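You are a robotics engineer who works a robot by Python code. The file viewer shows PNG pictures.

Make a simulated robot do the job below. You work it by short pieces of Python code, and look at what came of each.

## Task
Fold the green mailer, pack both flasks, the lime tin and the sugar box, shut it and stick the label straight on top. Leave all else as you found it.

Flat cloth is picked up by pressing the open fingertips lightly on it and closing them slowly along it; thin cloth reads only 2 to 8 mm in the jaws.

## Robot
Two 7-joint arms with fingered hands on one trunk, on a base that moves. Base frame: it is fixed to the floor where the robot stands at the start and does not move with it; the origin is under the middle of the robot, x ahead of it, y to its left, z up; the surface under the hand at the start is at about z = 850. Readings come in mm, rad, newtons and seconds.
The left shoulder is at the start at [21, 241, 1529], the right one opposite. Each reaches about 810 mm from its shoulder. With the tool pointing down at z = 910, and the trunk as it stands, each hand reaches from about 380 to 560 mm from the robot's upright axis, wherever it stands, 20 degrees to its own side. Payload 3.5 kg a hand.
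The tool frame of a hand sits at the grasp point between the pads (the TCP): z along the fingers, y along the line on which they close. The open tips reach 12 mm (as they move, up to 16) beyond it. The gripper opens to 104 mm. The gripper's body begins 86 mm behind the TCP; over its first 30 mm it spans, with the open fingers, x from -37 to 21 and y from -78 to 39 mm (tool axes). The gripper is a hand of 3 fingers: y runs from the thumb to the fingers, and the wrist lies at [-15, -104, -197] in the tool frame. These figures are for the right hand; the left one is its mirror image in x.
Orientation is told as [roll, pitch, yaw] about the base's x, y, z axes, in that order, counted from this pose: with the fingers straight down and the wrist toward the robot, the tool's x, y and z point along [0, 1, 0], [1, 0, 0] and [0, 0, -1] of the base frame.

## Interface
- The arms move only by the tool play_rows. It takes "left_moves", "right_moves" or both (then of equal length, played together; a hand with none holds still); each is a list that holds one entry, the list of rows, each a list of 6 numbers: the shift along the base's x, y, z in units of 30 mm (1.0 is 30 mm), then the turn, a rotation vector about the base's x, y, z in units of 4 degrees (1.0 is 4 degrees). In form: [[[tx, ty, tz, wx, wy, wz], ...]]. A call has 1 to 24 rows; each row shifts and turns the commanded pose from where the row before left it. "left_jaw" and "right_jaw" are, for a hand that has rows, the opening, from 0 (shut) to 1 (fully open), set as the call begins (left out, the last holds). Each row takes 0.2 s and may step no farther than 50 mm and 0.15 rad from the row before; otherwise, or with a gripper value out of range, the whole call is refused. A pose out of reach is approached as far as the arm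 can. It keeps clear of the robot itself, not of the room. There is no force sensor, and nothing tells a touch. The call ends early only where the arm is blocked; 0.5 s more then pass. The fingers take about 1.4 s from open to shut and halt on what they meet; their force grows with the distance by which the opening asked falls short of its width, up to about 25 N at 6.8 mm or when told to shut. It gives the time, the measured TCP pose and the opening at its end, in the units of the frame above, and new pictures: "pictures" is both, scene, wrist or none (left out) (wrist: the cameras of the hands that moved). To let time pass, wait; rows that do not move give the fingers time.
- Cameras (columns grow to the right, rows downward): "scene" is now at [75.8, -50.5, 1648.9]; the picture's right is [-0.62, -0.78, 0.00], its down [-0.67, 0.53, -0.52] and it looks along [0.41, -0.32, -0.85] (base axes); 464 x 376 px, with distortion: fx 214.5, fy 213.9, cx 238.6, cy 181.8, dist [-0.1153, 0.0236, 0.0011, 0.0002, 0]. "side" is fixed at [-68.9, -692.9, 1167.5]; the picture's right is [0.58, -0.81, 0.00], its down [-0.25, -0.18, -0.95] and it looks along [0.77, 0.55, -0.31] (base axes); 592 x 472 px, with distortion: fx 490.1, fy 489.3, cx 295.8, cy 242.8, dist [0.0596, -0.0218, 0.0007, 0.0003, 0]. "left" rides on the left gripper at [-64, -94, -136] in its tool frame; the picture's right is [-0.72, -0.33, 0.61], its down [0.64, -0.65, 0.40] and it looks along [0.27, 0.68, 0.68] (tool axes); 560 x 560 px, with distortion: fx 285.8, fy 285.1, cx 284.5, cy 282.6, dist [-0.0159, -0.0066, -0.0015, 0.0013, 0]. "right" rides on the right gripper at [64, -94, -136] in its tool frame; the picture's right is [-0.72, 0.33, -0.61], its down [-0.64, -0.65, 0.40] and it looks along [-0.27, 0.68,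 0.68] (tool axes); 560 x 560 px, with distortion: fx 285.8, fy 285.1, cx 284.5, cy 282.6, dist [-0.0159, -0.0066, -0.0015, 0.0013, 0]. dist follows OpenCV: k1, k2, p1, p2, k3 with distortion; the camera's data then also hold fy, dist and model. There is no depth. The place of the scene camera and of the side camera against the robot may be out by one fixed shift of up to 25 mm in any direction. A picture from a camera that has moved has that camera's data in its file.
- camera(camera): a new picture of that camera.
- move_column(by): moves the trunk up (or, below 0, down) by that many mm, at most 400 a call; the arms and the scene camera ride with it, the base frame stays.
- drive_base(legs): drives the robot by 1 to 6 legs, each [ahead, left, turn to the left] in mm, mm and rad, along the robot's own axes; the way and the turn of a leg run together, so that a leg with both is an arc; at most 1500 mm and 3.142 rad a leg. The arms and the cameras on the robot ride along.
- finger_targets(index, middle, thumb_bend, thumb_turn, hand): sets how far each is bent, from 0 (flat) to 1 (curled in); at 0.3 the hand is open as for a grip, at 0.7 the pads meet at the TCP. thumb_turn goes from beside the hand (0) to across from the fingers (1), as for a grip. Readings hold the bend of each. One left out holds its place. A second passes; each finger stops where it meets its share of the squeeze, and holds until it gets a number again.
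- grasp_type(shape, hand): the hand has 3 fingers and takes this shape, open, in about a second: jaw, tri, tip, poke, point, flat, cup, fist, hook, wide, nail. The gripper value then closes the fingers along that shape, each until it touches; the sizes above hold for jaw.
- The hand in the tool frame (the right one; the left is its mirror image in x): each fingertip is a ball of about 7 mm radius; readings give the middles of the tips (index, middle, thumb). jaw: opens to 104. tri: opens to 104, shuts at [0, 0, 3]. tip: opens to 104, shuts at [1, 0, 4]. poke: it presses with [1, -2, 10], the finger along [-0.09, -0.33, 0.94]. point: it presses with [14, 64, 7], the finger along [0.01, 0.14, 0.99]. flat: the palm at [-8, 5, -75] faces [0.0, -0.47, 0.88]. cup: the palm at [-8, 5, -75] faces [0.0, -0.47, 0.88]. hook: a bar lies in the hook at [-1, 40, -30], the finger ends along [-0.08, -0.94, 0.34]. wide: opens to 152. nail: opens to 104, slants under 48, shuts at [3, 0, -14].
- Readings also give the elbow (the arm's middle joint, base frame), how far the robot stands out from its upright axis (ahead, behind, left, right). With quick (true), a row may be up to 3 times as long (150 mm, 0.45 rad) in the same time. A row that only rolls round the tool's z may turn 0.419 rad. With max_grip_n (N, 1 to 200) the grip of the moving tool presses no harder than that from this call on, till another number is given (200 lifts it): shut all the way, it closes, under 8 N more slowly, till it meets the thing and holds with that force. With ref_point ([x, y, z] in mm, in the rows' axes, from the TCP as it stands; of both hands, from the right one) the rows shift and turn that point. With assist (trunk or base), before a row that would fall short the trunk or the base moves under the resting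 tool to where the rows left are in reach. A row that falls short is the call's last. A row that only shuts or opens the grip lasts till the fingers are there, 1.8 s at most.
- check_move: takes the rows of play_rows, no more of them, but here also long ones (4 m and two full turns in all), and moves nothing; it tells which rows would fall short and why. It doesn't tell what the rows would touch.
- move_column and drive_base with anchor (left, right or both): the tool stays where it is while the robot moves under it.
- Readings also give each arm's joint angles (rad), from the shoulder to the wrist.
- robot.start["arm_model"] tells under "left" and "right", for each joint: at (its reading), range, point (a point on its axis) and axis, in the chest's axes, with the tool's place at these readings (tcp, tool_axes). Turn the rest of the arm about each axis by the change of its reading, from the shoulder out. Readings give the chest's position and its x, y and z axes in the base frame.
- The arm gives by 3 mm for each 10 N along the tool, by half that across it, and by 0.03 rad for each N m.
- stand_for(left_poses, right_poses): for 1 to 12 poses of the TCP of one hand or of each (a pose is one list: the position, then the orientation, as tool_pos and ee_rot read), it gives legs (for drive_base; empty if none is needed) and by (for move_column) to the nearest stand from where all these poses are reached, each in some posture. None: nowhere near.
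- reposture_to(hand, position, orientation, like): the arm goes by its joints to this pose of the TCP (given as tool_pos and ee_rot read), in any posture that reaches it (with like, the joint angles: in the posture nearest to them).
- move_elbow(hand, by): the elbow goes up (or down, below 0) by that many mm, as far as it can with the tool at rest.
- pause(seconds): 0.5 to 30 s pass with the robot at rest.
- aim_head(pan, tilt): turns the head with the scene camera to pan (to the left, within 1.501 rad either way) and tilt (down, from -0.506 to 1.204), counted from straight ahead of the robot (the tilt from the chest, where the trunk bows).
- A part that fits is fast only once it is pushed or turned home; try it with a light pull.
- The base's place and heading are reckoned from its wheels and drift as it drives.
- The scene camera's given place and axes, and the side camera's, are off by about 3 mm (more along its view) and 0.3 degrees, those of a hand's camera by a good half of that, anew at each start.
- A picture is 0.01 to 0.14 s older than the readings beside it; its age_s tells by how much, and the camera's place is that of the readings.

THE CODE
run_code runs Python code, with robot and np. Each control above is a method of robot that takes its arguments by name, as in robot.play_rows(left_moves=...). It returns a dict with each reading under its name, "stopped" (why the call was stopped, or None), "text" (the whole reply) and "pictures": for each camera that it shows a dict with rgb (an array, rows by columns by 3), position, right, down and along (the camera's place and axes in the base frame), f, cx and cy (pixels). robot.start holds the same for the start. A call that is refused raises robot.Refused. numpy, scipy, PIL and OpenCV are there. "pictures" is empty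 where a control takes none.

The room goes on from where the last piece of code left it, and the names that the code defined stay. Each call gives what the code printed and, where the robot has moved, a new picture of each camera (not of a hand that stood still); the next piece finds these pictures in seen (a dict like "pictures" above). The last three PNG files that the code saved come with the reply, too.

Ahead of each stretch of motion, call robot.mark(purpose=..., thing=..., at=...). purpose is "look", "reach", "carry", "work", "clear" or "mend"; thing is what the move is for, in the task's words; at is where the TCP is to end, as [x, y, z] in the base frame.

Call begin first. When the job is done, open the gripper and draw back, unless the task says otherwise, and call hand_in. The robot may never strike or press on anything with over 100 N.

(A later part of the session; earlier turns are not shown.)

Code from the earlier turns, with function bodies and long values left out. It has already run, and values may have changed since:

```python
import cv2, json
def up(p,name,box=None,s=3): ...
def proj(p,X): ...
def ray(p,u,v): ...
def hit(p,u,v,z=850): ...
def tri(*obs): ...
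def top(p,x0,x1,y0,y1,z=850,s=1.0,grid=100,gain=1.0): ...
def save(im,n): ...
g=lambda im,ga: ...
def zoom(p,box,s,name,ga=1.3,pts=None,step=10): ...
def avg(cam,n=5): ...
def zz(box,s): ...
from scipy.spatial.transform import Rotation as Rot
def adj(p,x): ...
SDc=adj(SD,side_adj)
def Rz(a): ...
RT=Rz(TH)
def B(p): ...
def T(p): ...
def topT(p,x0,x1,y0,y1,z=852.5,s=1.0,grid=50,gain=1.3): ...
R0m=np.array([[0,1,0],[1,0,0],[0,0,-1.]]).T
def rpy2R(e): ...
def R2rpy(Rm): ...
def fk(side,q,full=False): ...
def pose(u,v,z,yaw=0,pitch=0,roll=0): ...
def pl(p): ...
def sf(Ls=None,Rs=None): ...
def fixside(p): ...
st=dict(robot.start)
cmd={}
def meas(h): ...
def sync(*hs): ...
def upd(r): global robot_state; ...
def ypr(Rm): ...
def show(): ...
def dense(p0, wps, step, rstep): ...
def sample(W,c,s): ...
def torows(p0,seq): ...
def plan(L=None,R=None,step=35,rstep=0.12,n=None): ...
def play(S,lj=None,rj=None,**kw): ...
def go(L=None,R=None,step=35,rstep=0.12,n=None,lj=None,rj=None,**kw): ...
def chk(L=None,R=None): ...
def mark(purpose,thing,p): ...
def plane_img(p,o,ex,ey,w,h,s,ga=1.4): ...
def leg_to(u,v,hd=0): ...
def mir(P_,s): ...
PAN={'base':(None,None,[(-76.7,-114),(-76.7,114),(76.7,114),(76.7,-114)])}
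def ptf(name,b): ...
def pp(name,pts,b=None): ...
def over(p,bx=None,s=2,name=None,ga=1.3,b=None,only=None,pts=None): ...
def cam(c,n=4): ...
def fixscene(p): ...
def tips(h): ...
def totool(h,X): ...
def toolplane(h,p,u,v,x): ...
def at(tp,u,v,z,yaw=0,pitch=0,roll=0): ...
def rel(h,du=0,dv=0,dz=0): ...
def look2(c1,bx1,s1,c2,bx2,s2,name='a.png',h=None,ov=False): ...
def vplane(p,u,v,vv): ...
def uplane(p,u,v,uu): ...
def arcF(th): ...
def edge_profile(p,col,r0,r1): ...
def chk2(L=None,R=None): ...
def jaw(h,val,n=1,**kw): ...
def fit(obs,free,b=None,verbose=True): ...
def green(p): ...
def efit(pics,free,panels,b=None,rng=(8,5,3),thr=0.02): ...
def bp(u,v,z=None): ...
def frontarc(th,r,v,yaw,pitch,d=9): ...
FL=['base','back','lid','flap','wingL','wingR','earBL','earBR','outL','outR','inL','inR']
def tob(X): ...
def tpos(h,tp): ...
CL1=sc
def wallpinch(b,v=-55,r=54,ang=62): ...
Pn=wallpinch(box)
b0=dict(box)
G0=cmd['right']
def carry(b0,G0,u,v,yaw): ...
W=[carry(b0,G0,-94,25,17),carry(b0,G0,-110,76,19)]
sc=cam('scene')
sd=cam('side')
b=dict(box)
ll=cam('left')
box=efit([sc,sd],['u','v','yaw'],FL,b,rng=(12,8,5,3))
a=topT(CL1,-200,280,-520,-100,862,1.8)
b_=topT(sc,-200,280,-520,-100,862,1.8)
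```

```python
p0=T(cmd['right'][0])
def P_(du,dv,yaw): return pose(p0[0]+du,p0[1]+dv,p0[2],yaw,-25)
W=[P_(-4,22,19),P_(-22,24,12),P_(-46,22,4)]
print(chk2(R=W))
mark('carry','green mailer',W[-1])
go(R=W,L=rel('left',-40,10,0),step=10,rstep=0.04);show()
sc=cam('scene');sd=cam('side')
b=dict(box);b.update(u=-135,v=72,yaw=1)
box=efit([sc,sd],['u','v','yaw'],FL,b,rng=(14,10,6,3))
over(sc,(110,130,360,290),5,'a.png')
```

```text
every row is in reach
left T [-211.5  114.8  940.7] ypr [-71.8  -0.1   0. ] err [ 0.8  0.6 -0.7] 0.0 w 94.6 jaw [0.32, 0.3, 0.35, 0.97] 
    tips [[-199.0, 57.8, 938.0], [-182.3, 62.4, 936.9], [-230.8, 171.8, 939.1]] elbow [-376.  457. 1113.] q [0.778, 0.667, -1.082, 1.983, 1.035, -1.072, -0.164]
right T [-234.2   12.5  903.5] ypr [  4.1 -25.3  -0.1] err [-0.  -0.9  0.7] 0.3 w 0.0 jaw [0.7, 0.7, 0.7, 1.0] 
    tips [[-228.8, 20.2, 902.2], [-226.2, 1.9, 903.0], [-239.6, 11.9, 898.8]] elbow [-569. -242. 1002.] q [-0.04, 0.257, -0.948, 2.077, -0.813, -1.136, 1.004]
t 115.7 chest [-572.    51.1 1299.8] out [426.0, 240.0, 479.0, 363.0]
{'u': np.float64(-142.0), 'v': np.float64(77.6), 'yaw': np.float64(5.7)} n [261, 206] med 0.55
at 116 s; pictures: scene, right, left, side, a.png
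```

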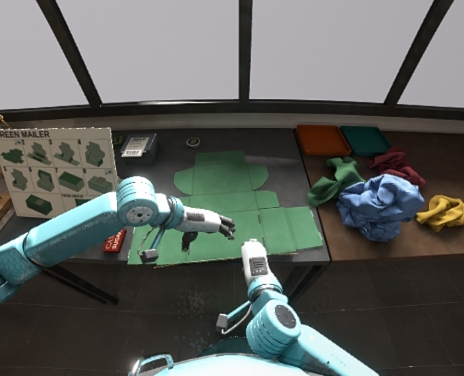

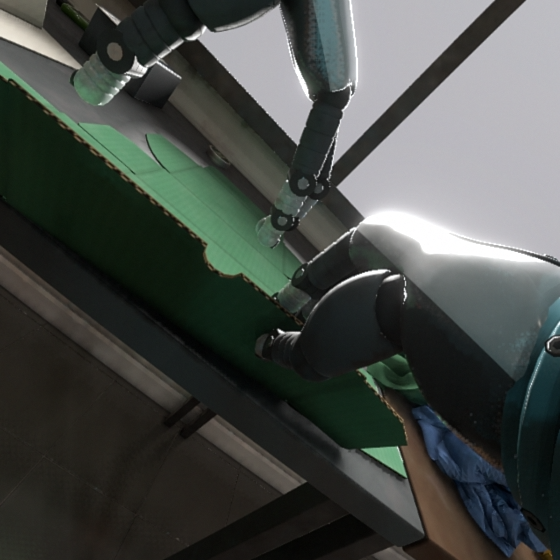

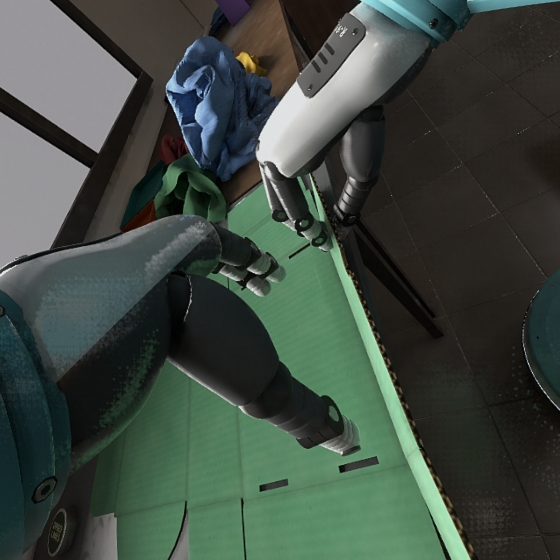

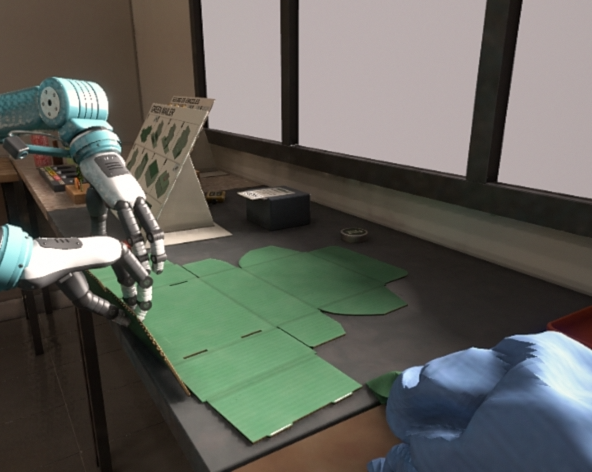

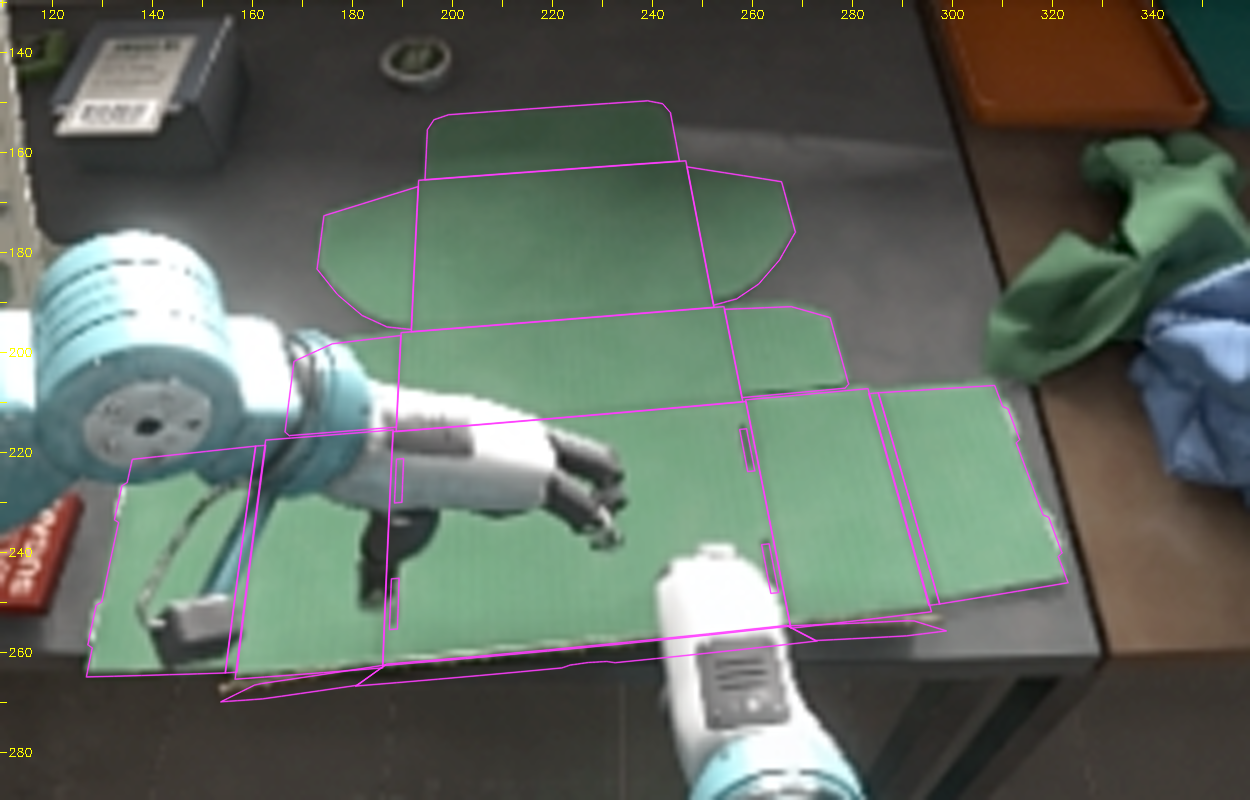

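```python
def bluemask(p):
    im=cv2.GaussianBlur(p['rgb'].astype(np.float32),(0,0),0.8)
    m=((im[...,2]-im[...,0])>0.12*im[...,2])&(im[...,2]>im[...,1]*1.04)
    m=cv2.morphologyEx(m.astype(np.uint8),cv2.MORPH_CLOSE,np.ones((9,9),np.uint8));return cv2.dilate(m,np.ones((3,3),np.uint8))
ll=cam('left')
us=np.arange(-200,120,10);vs=np.arange(-620,-240,10);zs=np.arange(850,1060,5)
Gd=np.stack(np.meshgrid(us,vs,zs,indexing='ij'),-1).reshape(-1,3);keep=np.ones(len(Gd),bool)
for p in (CL1,sc,sd,ll,SDc):
    m=bluemask(p);uv=proj(p,B(Gd)).round().astype(int);ins=(uv[:,0]>=0)&(uv[:,1]>=0)&(uv[:,0]<m.shape[1])&(uv[:,1]<m.shape[0])
    ok=np.ones(len(Gd),bool);ok[ins]=m[uv[ins,1],uv[ins,0]]>0;keep&=ok
Hh=(keep.reshape(len(us),len(vs),len(zs))*(zs-850)).max(-1)
print('     ',vs[::-1][::2][:12])
for i in range(len(us)-1,-1,-2): print(us[i],Hh[i,::-1][::2][:12])
```

```text
[-250 -270 -290 -310 -330 -350 -370 -390 -410 -430 -450 -470]
110 [0 0 0 0 0 0 0 0 0 0 0 0]
90 [0 0 0 0 0 0 0 0 0 0 0 0]
70 [0 0 0 0 0 0 0 0 0 0 0 0]
50 [ 0  0  0  0  0  0  0  0  0  5 25 30]
30 [ 0  0  0  0  0  0  0 30 35 60 65 85]
10 [  0   0   0   0   0  45  65  75  85 100 105 100]
-10 [  0   0   0   0  75  85  95 110 125 125 125 115]
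-30 [  0   0  80  95 105 120 130 145 145 145 140 130]
-50 [  0  70  85 105 120 135 150 160 155 160 150 140]
-70 [  0  65  85 105 120 135 155 165 160 160 160 150]
-90 [  0   0  80 105 120 140 150 165 145 165 160 160]
-110 [  0   0  10 100 120 140 155 170 170 155 165 155]
-130 [  0   0   0  35 120 140 160 170 165 165 160 150]
-150 [  0   0   0   0  60 140 155 165 160 155 145  15]
-170 [  0   0   0   0  55  80 155 165 165  60   0   0]
-190 [ 0  0  0  0 65 80 65 60  0  0  0  0]
at 118 s; pictures: none, as the robot has not moved
```

```python
box['front']=62
LMID=np.array([-3.0,-0.5,3.0])   # between index and thumb tips, open jaw
def valley(b,z,du=0,v=2): 
    q=Rz(np.radians(b['yaw']))@np.array([-72.5+du,v,0.])+[b['u'],b['v'],0]
    return at(LMID,q[0],q[1],z,b['yaw']-90+2.7)
mark('clear','green mailer front wall',pose(-170,-130,1000,60,-10))
jaw('right',0.42)
go(R=[rel('right',0,0,50),pose(-190,-90,985,45,-12)],L=[valley(box,935,14,15)],step=35)
upd(robot.grasp_type(shape='flat',hand='right'));print(st['right_fingertips'])
mark('work','green mailer',valley(dict(u=-180,v=72,yaw=0),863))
go(L=[valley(box,885,10),valley(box,864,7)],step=22)
go(L=[valley(box,863,0),valley(dict(u=-160,v=75,yaw=1.5),863),valley(dict(u=-180,v=72,yaw=0),863)],step=9,rstep=0.04);show()
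sc=cam('scene');sd=cam('side')
b=dict(box);b.update(u=-180,v=72,yaw=0)
box=efit([sc,sd],['u','v','yaw'],FL,b,rng=(14,10,6,3))
over(sc,(110,130,360,300),5,'a.png')
```

```text
[[10.7, 91.4, -18.6], [-10.8, 98.6, -12.3], [52.8, 48.8, -44.5]]
left T [-260.    95.1  866.8] ypr [-78.6   0.1  -0.2] err [-10.5  21.5   0.8] 8.7 w 96.2 jaw [0.3, 0.3, 0.36, 0.97] 
    tips [[-254.4, 36.8, 863.4], [-237.1, 39.7, 862.7], [-271.5, 148.3, 864.3]] elbow [-397.  447. 1085.] q [0.646, 0.625, -1.187, 1.923, 0.937, -0.948, -0.284]
right T [-233.9   12.6  927.5] ypr [  4.  -25.2  -0.1] err [-43.9 102.6 -57.5] 43.0 w 0.0 flat [0.0, 0.0, 0.7, 0.0] 
    tips [[-157.4, 29.8, 991.7], [-146.3, 7.5, 990.5], [-205.8, 54.5, 994.0]] elbow [-565. -242.  998.] q [-0.023, 0.246, -0.949, 2.154, -0.778, -1.208, 0.934]
t 124.5 chest [-571.8   50.9 1299.9] out [459.0, 240.0, 465.0, 363.0]
{'u': np.float64(-186.7), 'v': np.float64(81.4), 'yaw': np.float64(9.6)} n [263, 218] med 0.56
at 125 s; pictures: scene, right, left, side, a.png
```

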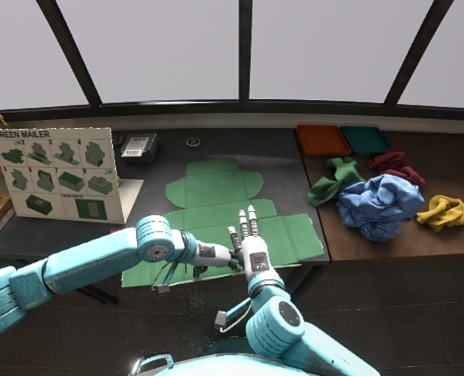

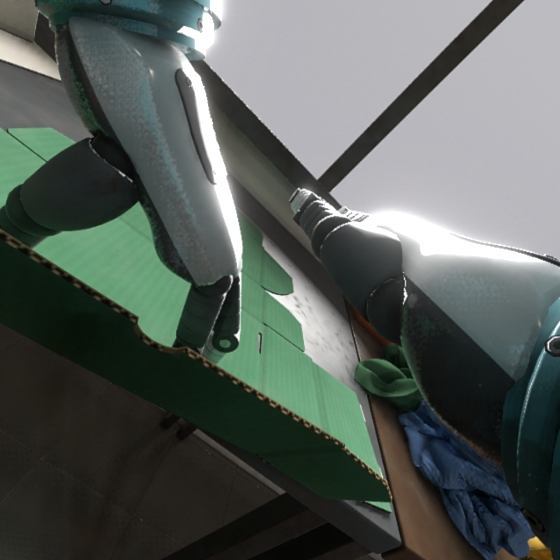

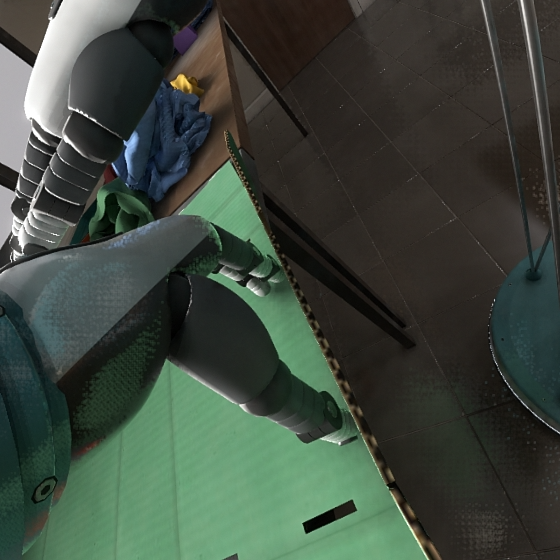

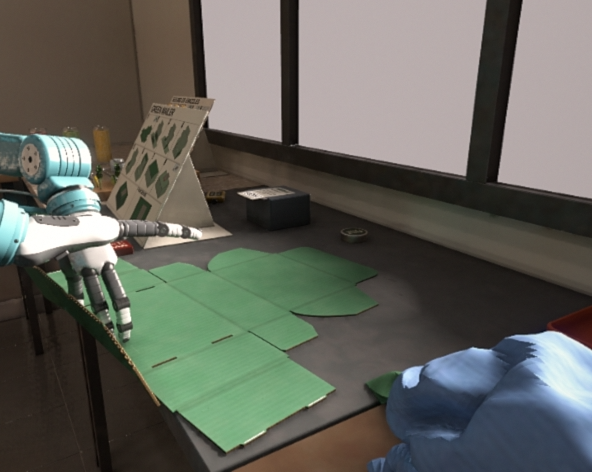

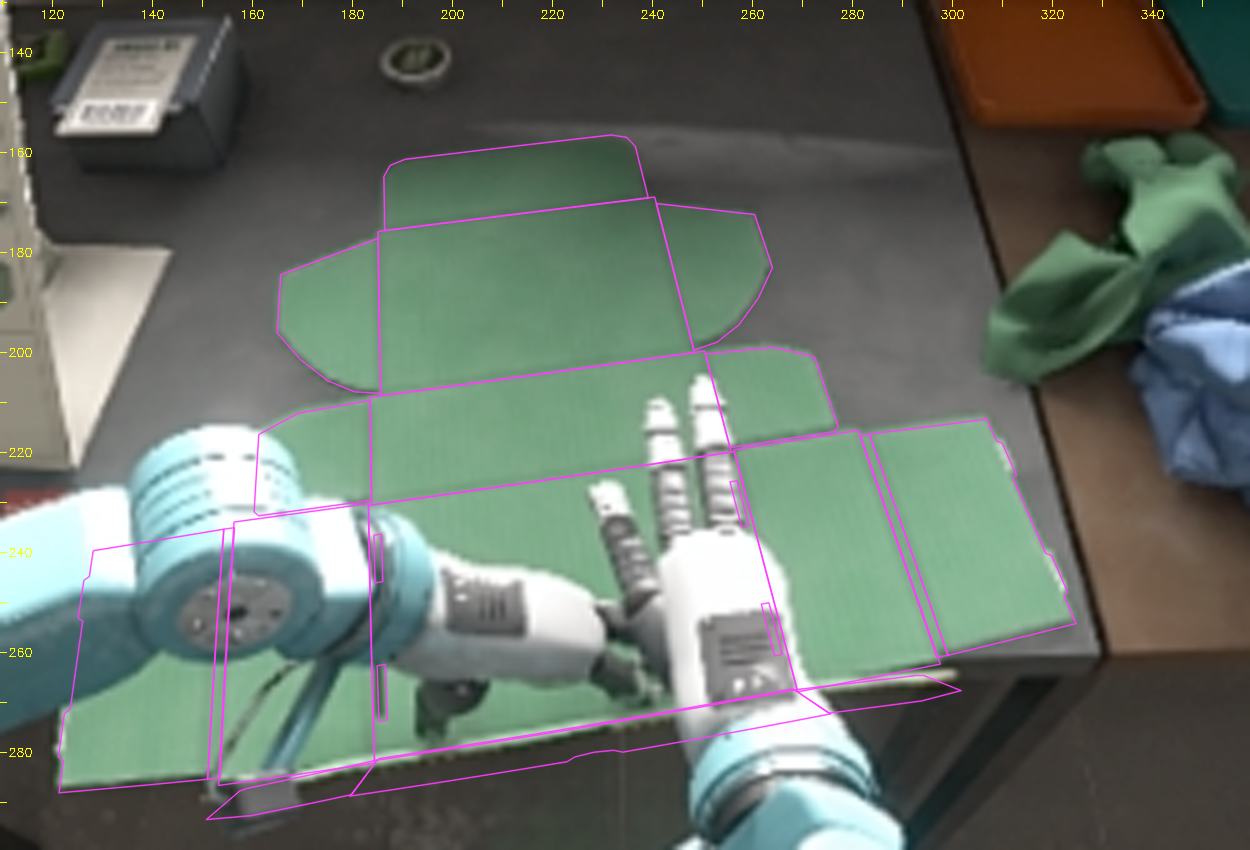

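```python
sync()
def extra(r): return [l for l in r['text'].split('\n') if not any(l.startswith(k+':') for k in robot.start if k not in('stopped',))]
class Short(Exception): pass
def play(S,lj=None,rj=None,force=False,**kw):
    N=len(next(iter(S.values())));k=-(-N//24);sz=-(-N//k)
    for i in range(0,N,sz):
        a={}
        for h,seq in S.items(): a[h+'_moves']=[torows(cmd[h],seq[i:i+sz])]
        if not force:
            t=robot.check_move(**a)['text']
            if 'every row is in reach' not in t: raise Short(t)
        a.update(kw)
        if i==0:
            if lj is not None:a['left_jaw']=float(lj)
            if rj is not None:a['right_jaw']=float(rj)
        r=upd(robot.play_rows(**a));global last;last=r
        for h,seq in S.items(): cmd[h]=seq[i:i+sz][-1]
        ex=extra(r)
        if ex: print('NOTE',ex)
        far=[h for h in S if np.linalg.norm(meas(h)[0]-cmd[h][0])>16 or Rot.from_matrix(meas(h)[1]@cmd[h][1].T).magnitude()>0.09]
        if r.get('stopped') or far or any('short' in l for l in ex):
            show();sync(*S.keys());raise Short(str(r.get('stopped'))+str(ex)+str(far))
    return True
FI=np.array([10.7,91.4,-18.6]);FM=np.array([-10.8,98.6,-12.3]);FT=np.array([52.8,48.8,-44.5])
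rr=cam('right');sd=cam('side')
zoom(sd,(20,200,230,290),7,'a.png',1.3,pts=B(tips('right')))
print([ypr(meas('right')[1])], T(meas('right')[0]+meas('right')[1]@np.array([-15,-104,-197])))
for W in ([pose(-215,-60,960,25,-18)],[pose(-225,-20,935,10,-22),pose(-190,-110,1000,45,-5)]):
    print(chk2(R=W))
```

```text
[array([  4.00912523, -25.15284721,  -0.05729578])] [-410.35316938  -14.62523247 1061.62979903]
every row is in reach
every row is in reach
at 125 s; pictures: scene, side, a.png
```

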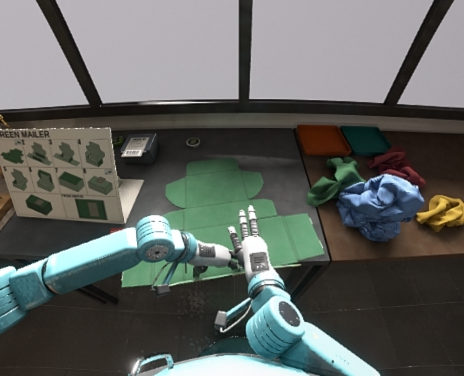

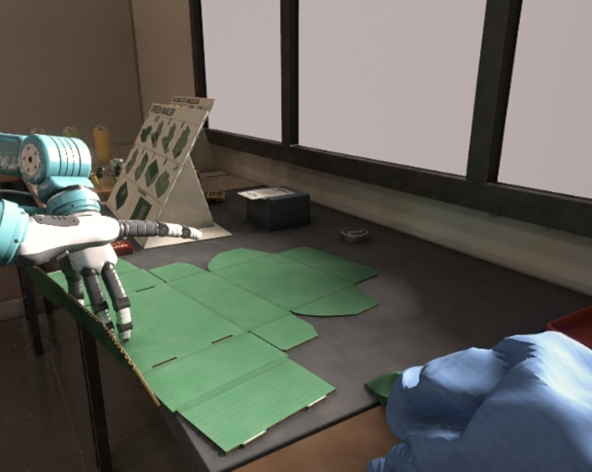

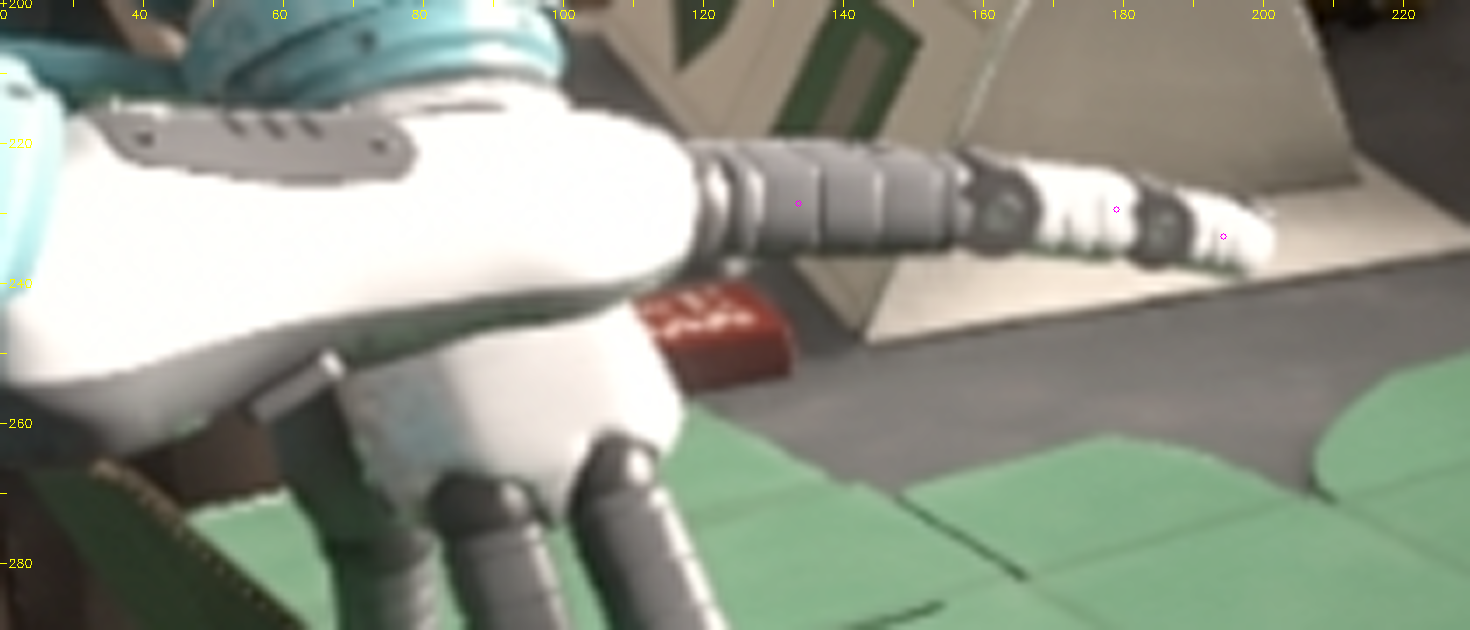

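```python
def Ry(a): return Rot.from_euler('y',a,degrees=True).as_matrix()
def Rx(a): return Rot.from_euler('x',a,degrees=True).as_matrix()
def hp(tp,X,yaw,slope,sup=0):
    Rm=RT@Rz(np.radians(yaw))@Ry(slope)@Rx(sup)@Ry(-37.6)@R0m
    return B(X)-Rm@np.array(tp,float),Rm
def wrist(p,h='right'): return T(p[0]+p[1]@np.array([-15 if h=='right' else 15,-104,-197]))
def camp(p,h='right'): return T(p[0]+p[1]@np.array([64 if h=='right' else -64,-94,-136]))
print(st['right_fingertips'])
FM=np.array(st['right_fingertips'][1]);FI=np.array(st['right_fingertips'][0]);FT=np.array(st['right_fingertips'][2])
t0=tpos('right',FM)
def lin(a,b,f): return np.array(a,float)*(1-f)+np.array(b,float)*f
PRE=[-48,-95,872]
def waypath(n=10):
    W=[]
    for f in np.linspace(0,1,n+1)[1:]:
        X=[np.interp(f,[0,.5,1],[t0[0],-75,PRE[0]]),np.interp(f,[0,.5,1],[t0[1],-80,PRE[1]]),np.interp(f,[0,.6,1],[t0[2],965,905])]
        W.append(hp(FM,X,np.interp(f,[0,1],[4,82]),np.interp(f,[0,1],[12.5,42]),np.interp(f,[0,1],[0,172])))
    return W
WA=waypath()
def backarc(th,r,v,yaw,slope,sup,d=9):
    t=np.radians(th);return hp(FM,bp(76.7+r*np.cos(t)+d*np.sin(t),v,851.5+r*np.sin(t)-d*np.cos(t)),yaw,slope,sup)
WB=[hp(FM,[-48,-95,866],82,42,172),hp(FM,[-45,-45,862],83,35,174),hp(FM,[-42,8,862],84,29,176)]
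ths=[20,35,50,65,80,90,100,110,120,130]
WC=[backarc(t,60,-97,np.interp(t,[20,50,85,110,130],[84,88,103,97,88]),np.interp(t,[20,60,130],[29,27,30]),180-t+np.interp(t,[20,60],[10,0])) for t in ths]
for p in WA[::3]+WB+WC: print(wrist(p).round(),camp(p).round(),T(p[0]+p[1]@FT).round())
def chkfull(L=None,R=None):
    a={}
    for h,w in(('left',L),('right',R)):
        if w is not None: a[h+'_moves']=[torows(cmd[h],w)]
    t=robot.check_move(**a)['text'];return ' | '.join(l for l in t.split('\n') if 'fingertips' not in l)
print(chkfull(R=WA+WB+WC))
```

```text
[[11.8, 97.5, -25.1], [-11.2, 105.6, -20.0], [39.8, 56.3, -47.1]]
[-386.  -71. 1070.] [-366.   24. 1041.] [-193.   30. 1008.]
[-286. -217. 1087.] [-272. -124. 1122.] [-131.  -60. 1037.]
[-179. -291. 1092.] [-131. -219. 1142.] [ -59. -113. 1021.]
[ -80. -305. 1079.] [   2. -247. 1088.] [  -3. -132.  954.]
[ -80. -305. 1040.] [   2. -247. 1049.] [  -3. -132.  915.]
[ -76. -275. 1009.] [   6. -218. 1024.] [ -0. -88. 905.]
[ -71. -236.  984.] [  11. -182. 1004.] [  4. -40. 900.]
[ -64. -236.  985.] [  13. -177. 1012.] [  8. -37. 906.]
[ -56. -239.  997.] [  -2. -168. 1042.] [ -3. -29. 933.]
[ -52. -242. 1008.] [ -27. -163. 1064.] [-23. -24. 956.]
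[ -33. -242. 1020.] [ -44. -162. 1079.] [-46. -21. 972.]
[ -18. -237. 1032.] [ -61. -164. 1086.] [-71. -23. 981.]
[ -24. -235. 1038.] [ -81. -169. 1086.] [-89. -26. 983.]
[ -44. -238. 1042.] [-111. -174. 1083.] [-109.  -30.  982.]
[ -65. -239. 1045.] [-139. -179. 1075.] [-129.  -33.  977.]
[ -94. -241. 1046.] [-173. -182. 1065.] [-148.  -35.  970.]
[-122. -242. 1045.] [-204. -183. 1051.] [-167.  -37.  960.]
right hand would fall short: row 17, 18, 19, 20 (row 17: the arm is stretched; short by 19.0 mm and 0.244 rad; another posture of the arm reaches the last pose; with assist the robot looks for a place from which the rows are in reach)
at 125 s; pictures: scene, side
```

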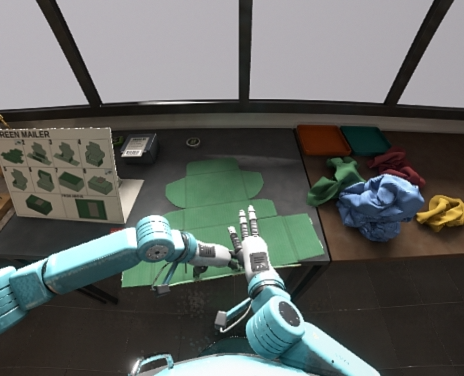

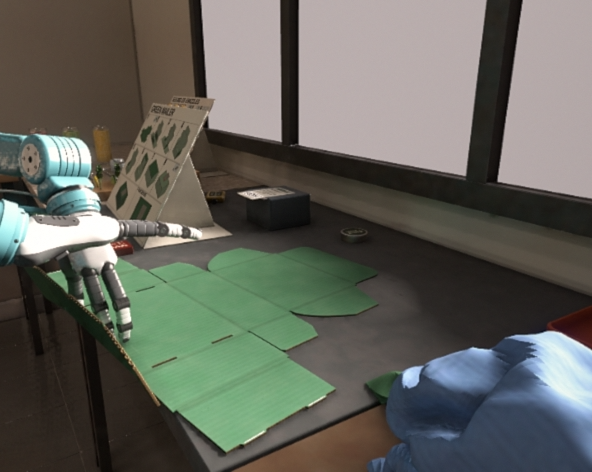

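```python
def rotabout(p,c,Rm):  # c, Rm in the table frame
    Rb=RT@Rm@RT.T;cb=B(c);return cb+Rb@(p[0]-cb),Rb@p[1]
Lc=rel('left',1.5,0,-2.8)
S=plan(R=WA,step=45,rstep=0.135);N=len(S['right']);print(N)
tau=np.clip((np.arange(1,N+1)-(N-12))/12,0,1)
S['left']=[]
for i,t in enumerate(tau):
    f=min(1,(i+1)/4)
    p=(cmd['left'][0]*(1-f)+Lc[0]*f,Lc[1]) if i<4 else Lc
    q=rotabout(p,[-228,0,850],Ry(-20*t));S['left'].append((q[0]+[0,0,-1.0*min(1,3*t)],q[1]))
mark('work','green mailer back wall',WA[-1])
play(S);show()
sd=cam('side');rr=cam('right')
zoom(sd,(40,180,440,440),3.5,'a.png',1.4)
```

```text
21
NOTE ["left joints allow a turn about the tool's z of: [4.189, -1.222]", "right joints allow a turn about the tool's z of: [0.349, -1.92]"]
left T [-262.8   95.8  855.5] ypr [-79.6  -4.4  19.8] err [-1.4  0.7  3.8] 0.8 w 99.4 jaw [0.34, 0.3, 0.14, 0.97] 
    tips [[-257.7, 43.8, 852.3], [-240.4, 40.3, 860.2], [-274.6, 158.1, 851.6]] elbow [-448.  456. 1065.] q [0.426, 0.67, -1.178, 2.059, 0.377, -0.789, -0.208]
right T [ -47.5  -93.4 1013.4] ypr [ 58.2  78.  150.2] err [0.4 0.5 0.3] 0.4 w 0.0 flat [0.0, 0.0, 0.7, 0.0] 
    tips [[-25.7, -101.3, 914.7], [-47.5, -93.9, 905.3], [-3.0, -131.5, 953.9]] elbow [-353. -340. 1128.] q [0.855, 0.579, -0.773, 1.014, 2.011, -1.251, 1.491]
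t 129.4 chest [-571.9   50.6 1299.7] out [615.0, 240.0, 476.0, 463.0]
at 130 s; pictures: scene, right, left, side, a.png
```

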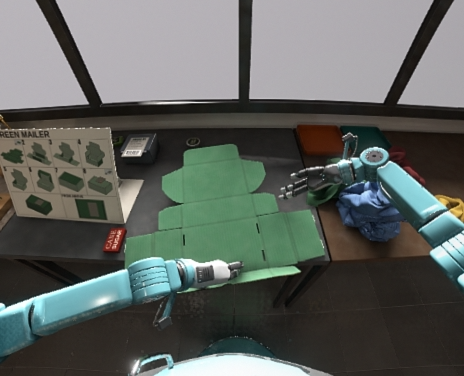

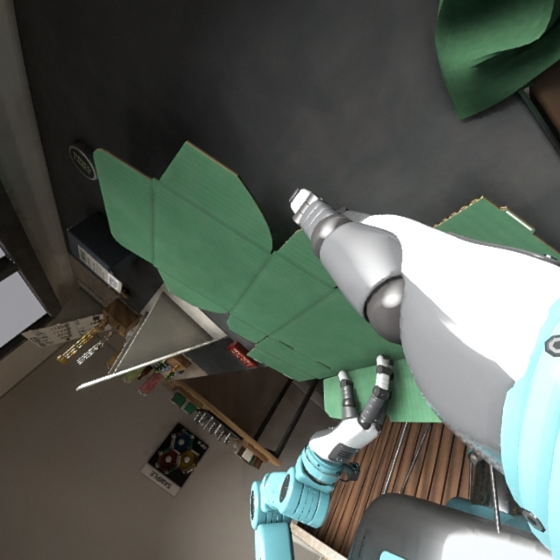

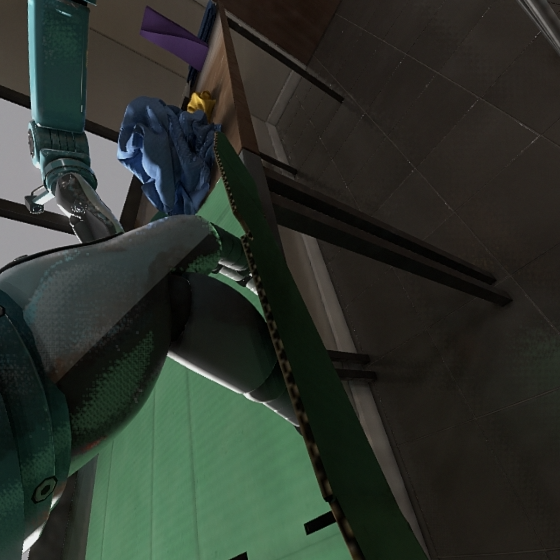

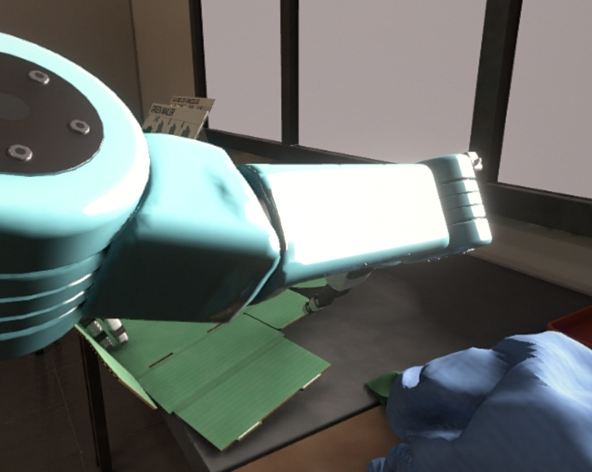

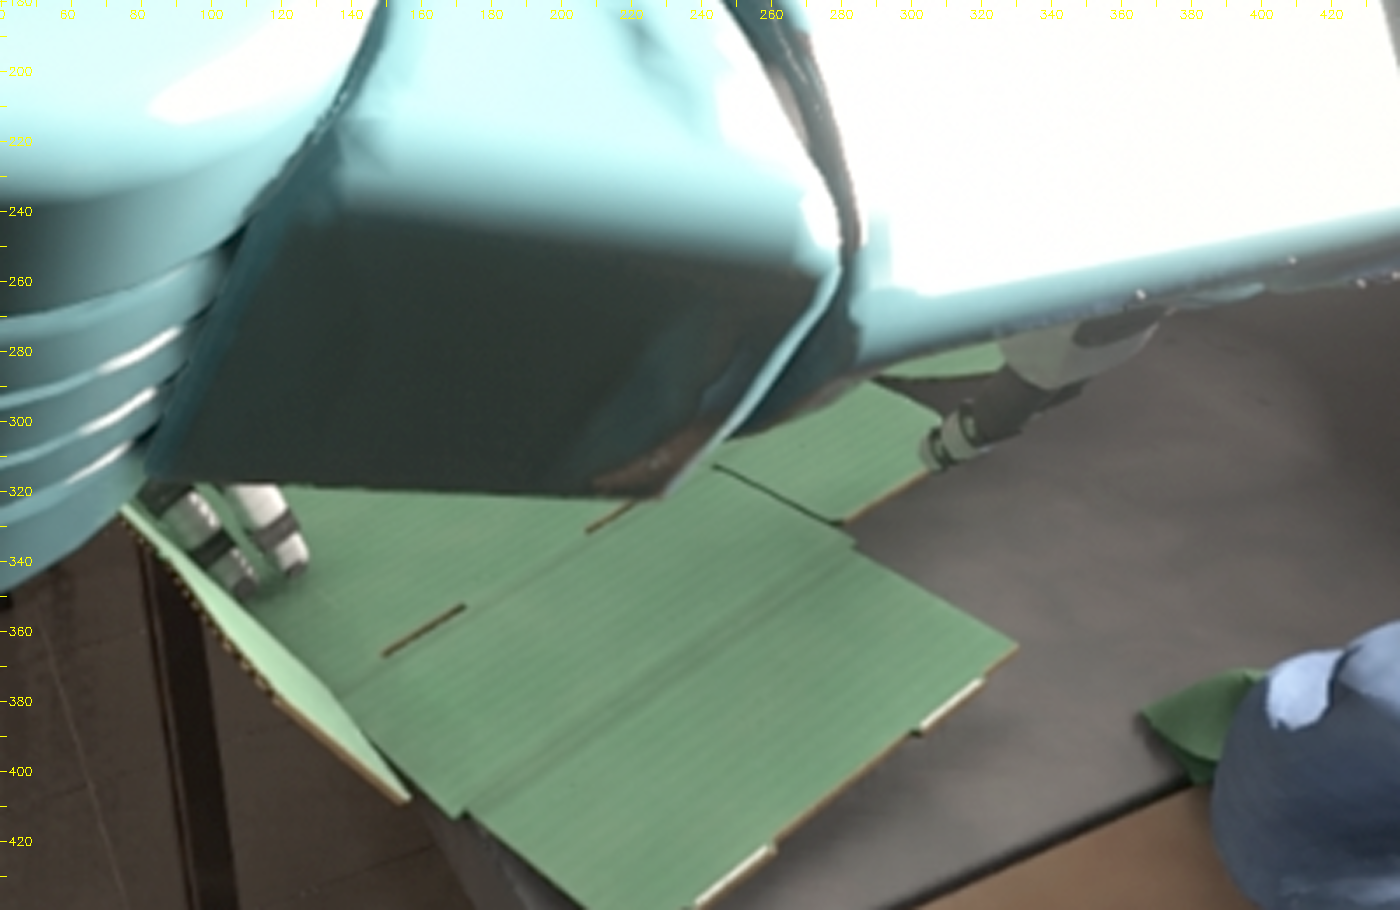

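```python
_ptf=ptf
def ptf(name,b):
    par,h,_=PAN[name]
    if par is None:
        Rm=Rz(np.radians(b['yaw']))@Rx(b.get('roll',0));t=np.array([b['u'],b['v'],b['z']])
        if b.get('tilt',0): Rt_=Ry(-b['tilt']);c=np.array([-228,0,850.]);return Rt_@Rm,c+Rt_@(t-c)
        return Rm,t
    Rp,tp=ptf(par,b);p=np.array([*h[0],-1.0]);Ri=Rot.from_rotvec(np.array([*h[1],0.])*np.radians(b[name])).as_matrix()
    return Rp@Ri,Rp@(p-Ri@p)+tp
def extra(r): return [l for l in r['text'].split('\n') if 'allow a turn' not in l and not any(l.startswith(k+':') for k in robot.start if k not in('stopped',))]
sc=cam('scene')
b=dict(box);b.update(tilt=15,back=-8,lid=-3)
b=efit([sc,sd],['u','v','yaw','tilt','back','lid'],FL,b,rng=(14,10,6,4,3))
b=efit([sc,sd,rr],['u','v','yaw','tilt','back','lid','outR'],FL,b,rng=(8,6,4,3))
over(sc,(110,130,360,300),5,'a.png',b=b);over(rr,(60,120,560,440),2.5,'b.png',b=b)
print(pp('earBR',[(83,-184),(139,-184)],b).round(),pp('back',[(137,-97)],b).round(),pp('wingR',[(183,-140)],b).round(),pp('inR',[(74,-202),(71,-281)],b).round())
```

```text
{'u': np.float64(-186.7), 'v': np.float64(84.4), 'yaw': np.float64(8.8), 'tilt': np.float64(12.7), 'back': np.float64(-4.3), 'lid': np.float64(2.5)} n [206, 130] med 0.69
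{'u': np.float64(-187.9), 'v': np.float64(83.6), 'yaw': np.float64(9.0), 'tilt': np.float64(12.5), 'back': np.float64(-4.0), 'lid': np.float64(1.0), 'outR': np.float64(0.2)} n [207, 126, 173] med 0.86
[[-81. -85. 885.]
 [-26. -76. 893.]] [-42.   9. 890.] [ 10. -26. 898.] [[ -87. -104.  884.]
 [ -78. -183.  886.]]
at 130 s; pictures: a.png, b.png
```

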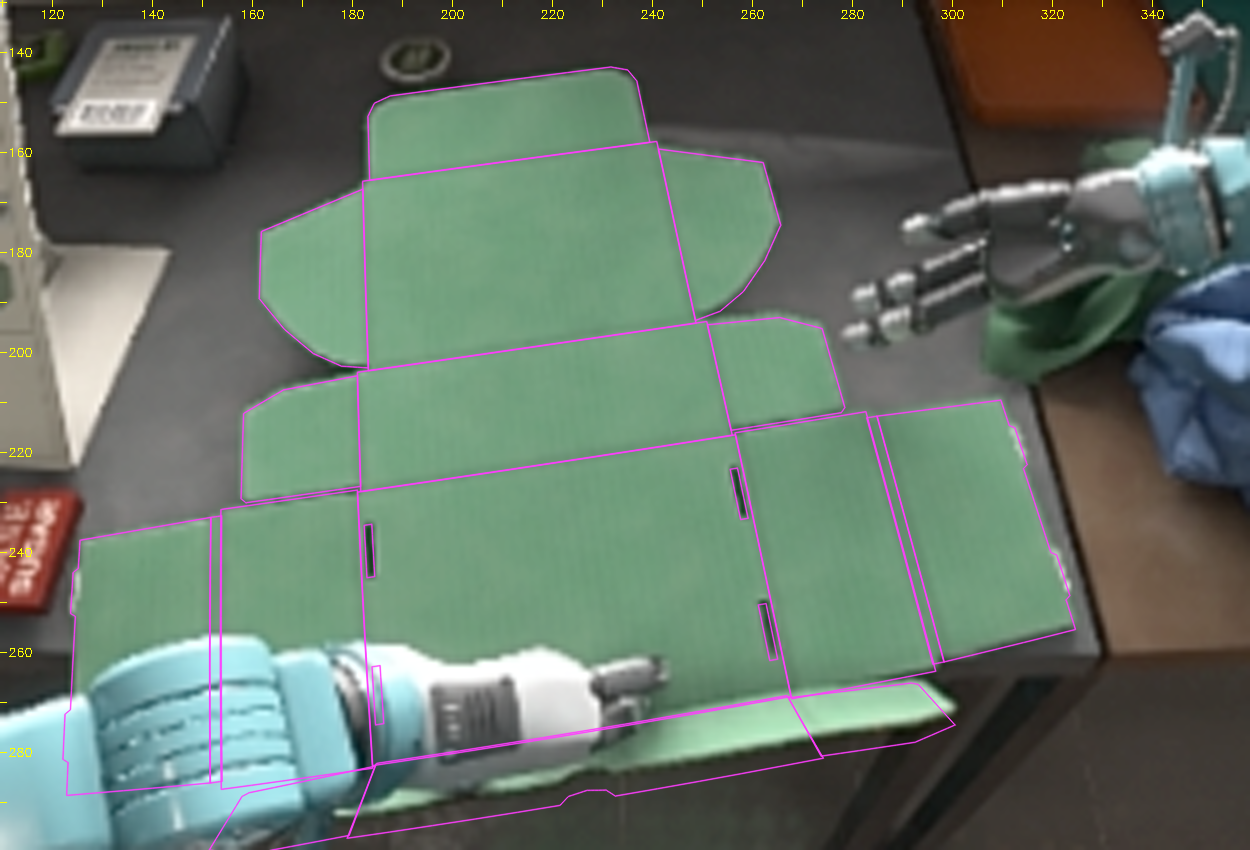

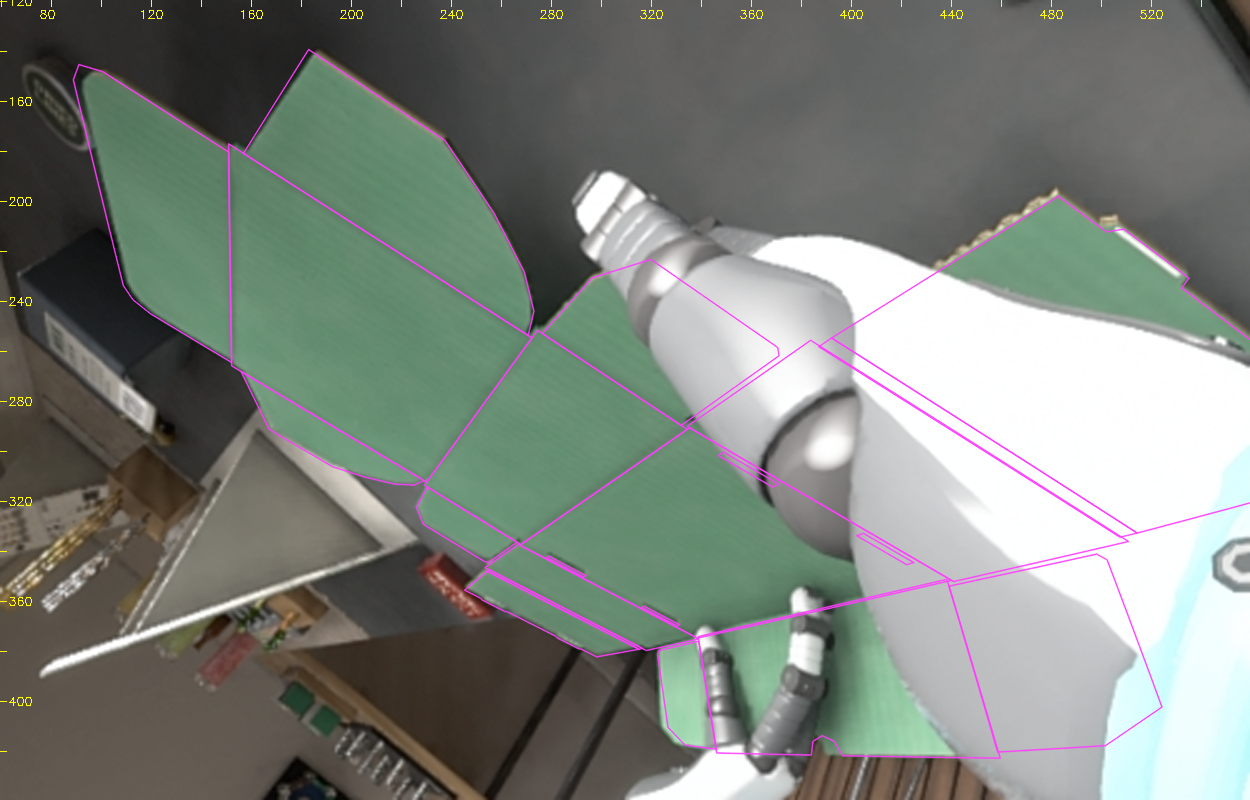

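```python
ll=cam('left');bs=b
for f0 in (62,70,78):
    b=dict(bs);b['front']=f0;b2=efit([sc,sd,rr],['front','earFL','earFR'],['front','earFL','earFR'],b,rng=(10,6,4,3))
b=dict(bs);b['front']=70
over(sd,(40,290,240,440),6,'a.png',b=b,only=['base','front','earFL','earFR','outR']);over(ll,(150,100,450,560),2,'b.png',b=b,only=['base','front','earFL','earFR','outR'])
```

```text
{'front': np.float64(67.2), 'earFL': np.float64(-1.5), 'earFR': np.float64(-3.4)} n [58, 49, 47] med 0.71
{'front': np.float64(67.2), 'earFL': np.float64(-1.5), 'earFR': np.float64(-3.4)} n [58, 49, 47] med 0.73
{'front': np.float64(67.2), 'earFL': np.float64(-1.6), 'earFR': np.float64(-3.4)} n [58, 49, 47] med 0.73
at 130 s; pictures: a.png, b.png
```

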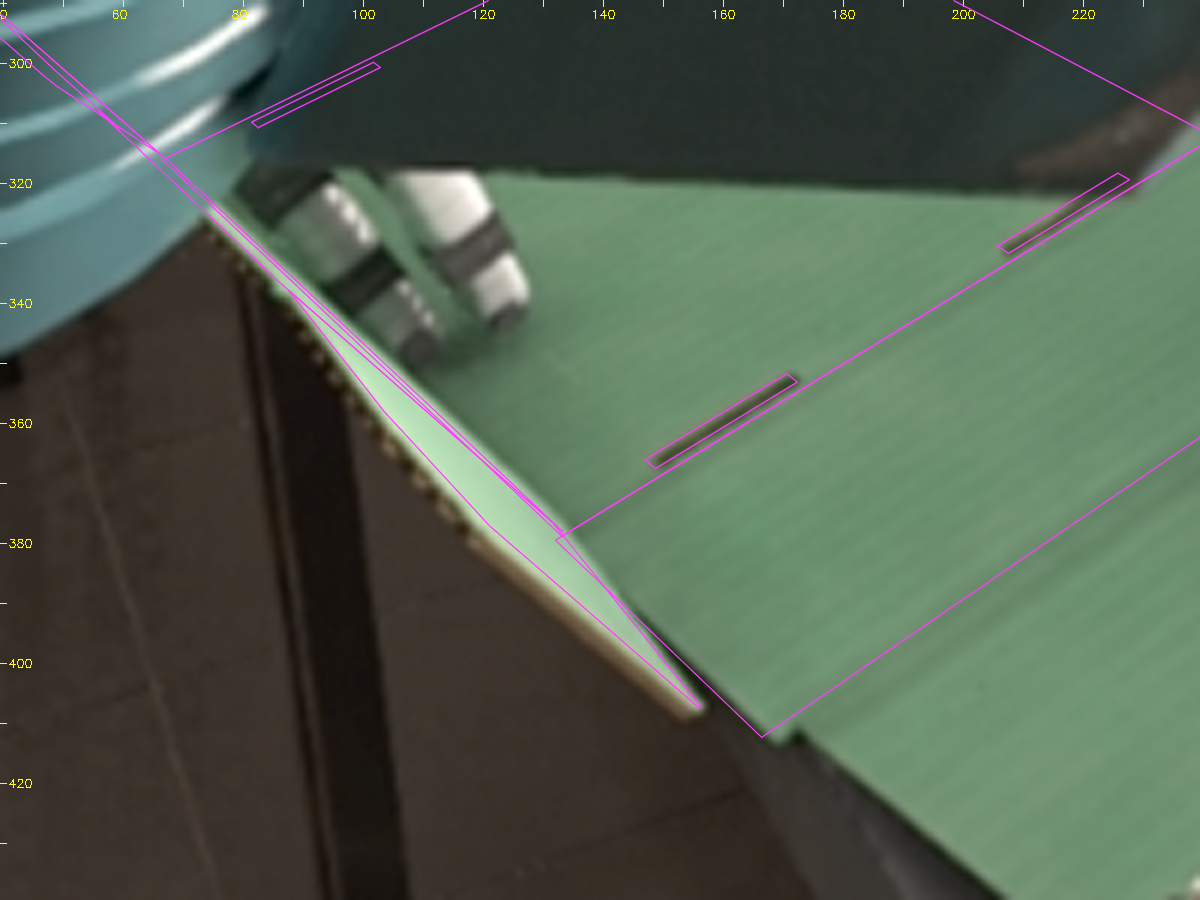

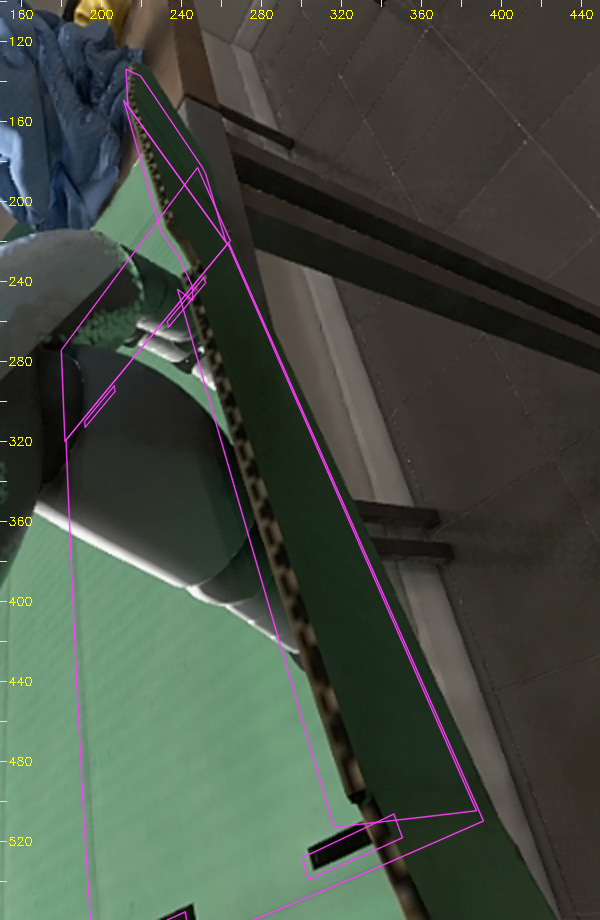

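```python
box.update(u=bs['u'],v=bs['v'],yaw=bs['yaw'],front=67,earFL=-2,earFR=-3)
FDIR=np.array([0,0.79,0.61])
def inwall(X,th,b=None):
    bb=dict(b or box);bb['back']=th;Rm,t=ptf('back',bb);return (np.array(X)-t)@Rm
def tp_(p,q): return T(p[0]+p[1]@np.array(q,float))
WB=[hp(FM,[-48,-95,869],82,42,188),hp(FM,[-45,-45,866],83,35,194),hp(FM,[-42,9,866],84,30,197)]
for p in WB: print('ins',tp_(p,FI).round(),tp_(p,FT).round(),wrist(p).round())
def backarc(th,r,v,yaw,slope,sup,d=9.5):
    t=np.radians(th);return hp(FM,bp(76.7+r*np.cos(t)+d*np.sin(t),v,851.5+r*np.sin(t)-d*np.cos(t)),yaw,slope,sup)
ths=[24,35,50,65,80,90,100,110,120,130]
def WCf(): return [backarc(t,62,-97,np.interp(t,[24,50,85,110,130],[84,92,105,101,92]),np.interp(t,[20,60,130],[30,26,30]),180-t+np.interp(t,[24,60,90,130],[41,32,20,10])) for t in ths]
for t,p in zip(ths,WCf()): print(t,'thumb',inwall(tp_(p,FT),t).round(),'index',inwall(tp_(p,FI),t).round(),'mid shaft',inwall(tp_(p,FM-90*FDIR),t).round(),wrist(p).round())
print(chkfull(R=WB+WCf()))
```

```text
ins [ -27. -107.  874.] [  -2. -142.  907.] [ -83. -304. 1044.]
ins [-24. -58. 868.] [  0. -99. 895.] [ -80. -273. 1014.]
ins [-21.  -4. 866.] [  4. -48. 888.] [ -75. -232.  994.]
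24 thumb [ 181. -160.   -5.] index [ 156. -114.  -18.] mid shaft [ 138. -172.   38.] [ -70. -232.  994.]
35 thumb [ 190. -153.   -8.] index [ 158. -110.  -19.] mid shaft [ 150. -174.   34.] [ -57. -238.  999.]
50 thumb [ 200. -142.  -14.] index [ 160. -105.  -20.] mid shaft [ 164. -176.   23.] [ -42. -243. 1006.]
65 thumb [ 206. -132.  -19.] index [ 162. -100.  -20.] mid shaft [ 174. -178.    8.] [ -25. -243. 1014.]
80 thumb [ 209. -123.  -22.] index [162. -96. -19.] mid shaft [ 180. -177.   -9.] [ -13. -237. 1027.]
90 thumb [ 210. -122.  -22.] index [163. -95. -17.] mid shaft [ 180. -176.  -18.] [ -17. -235. 1034.]
100 thumb [ 210. -122.  -23.] index [163. -94. -17.] mid shaft [ 180. -176.  -23.] [ -34. -236. 1039.]
110 thumb [ 209. -122.  -23.] index [163. -94. -16.] mid shaft [ 178. -176.  -28.] [ -51. -237. 1043.]
120 thumb [ 209. -122.  -23.] index [163. -94. -16.] mid shaft [ 179. -175.  -30.] [ -80. -239. 1045.]
130 thumb [ 210. -121.  -23.] index [163. -94. -15.] mid shaft [ 179. -174.  -32.] [-108. -241. 1045.]
right hand would fall short: row 6, 7, 8, 9, 10, 11, 12, 13 (row 6: the arm is stretched; short by 23.0 mm and 0.244 rad; another posture of the arm reaches the last pose; with assist the robot looks for a place from which the rows are in reach)
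at 130 s; pictures: scene, side
```

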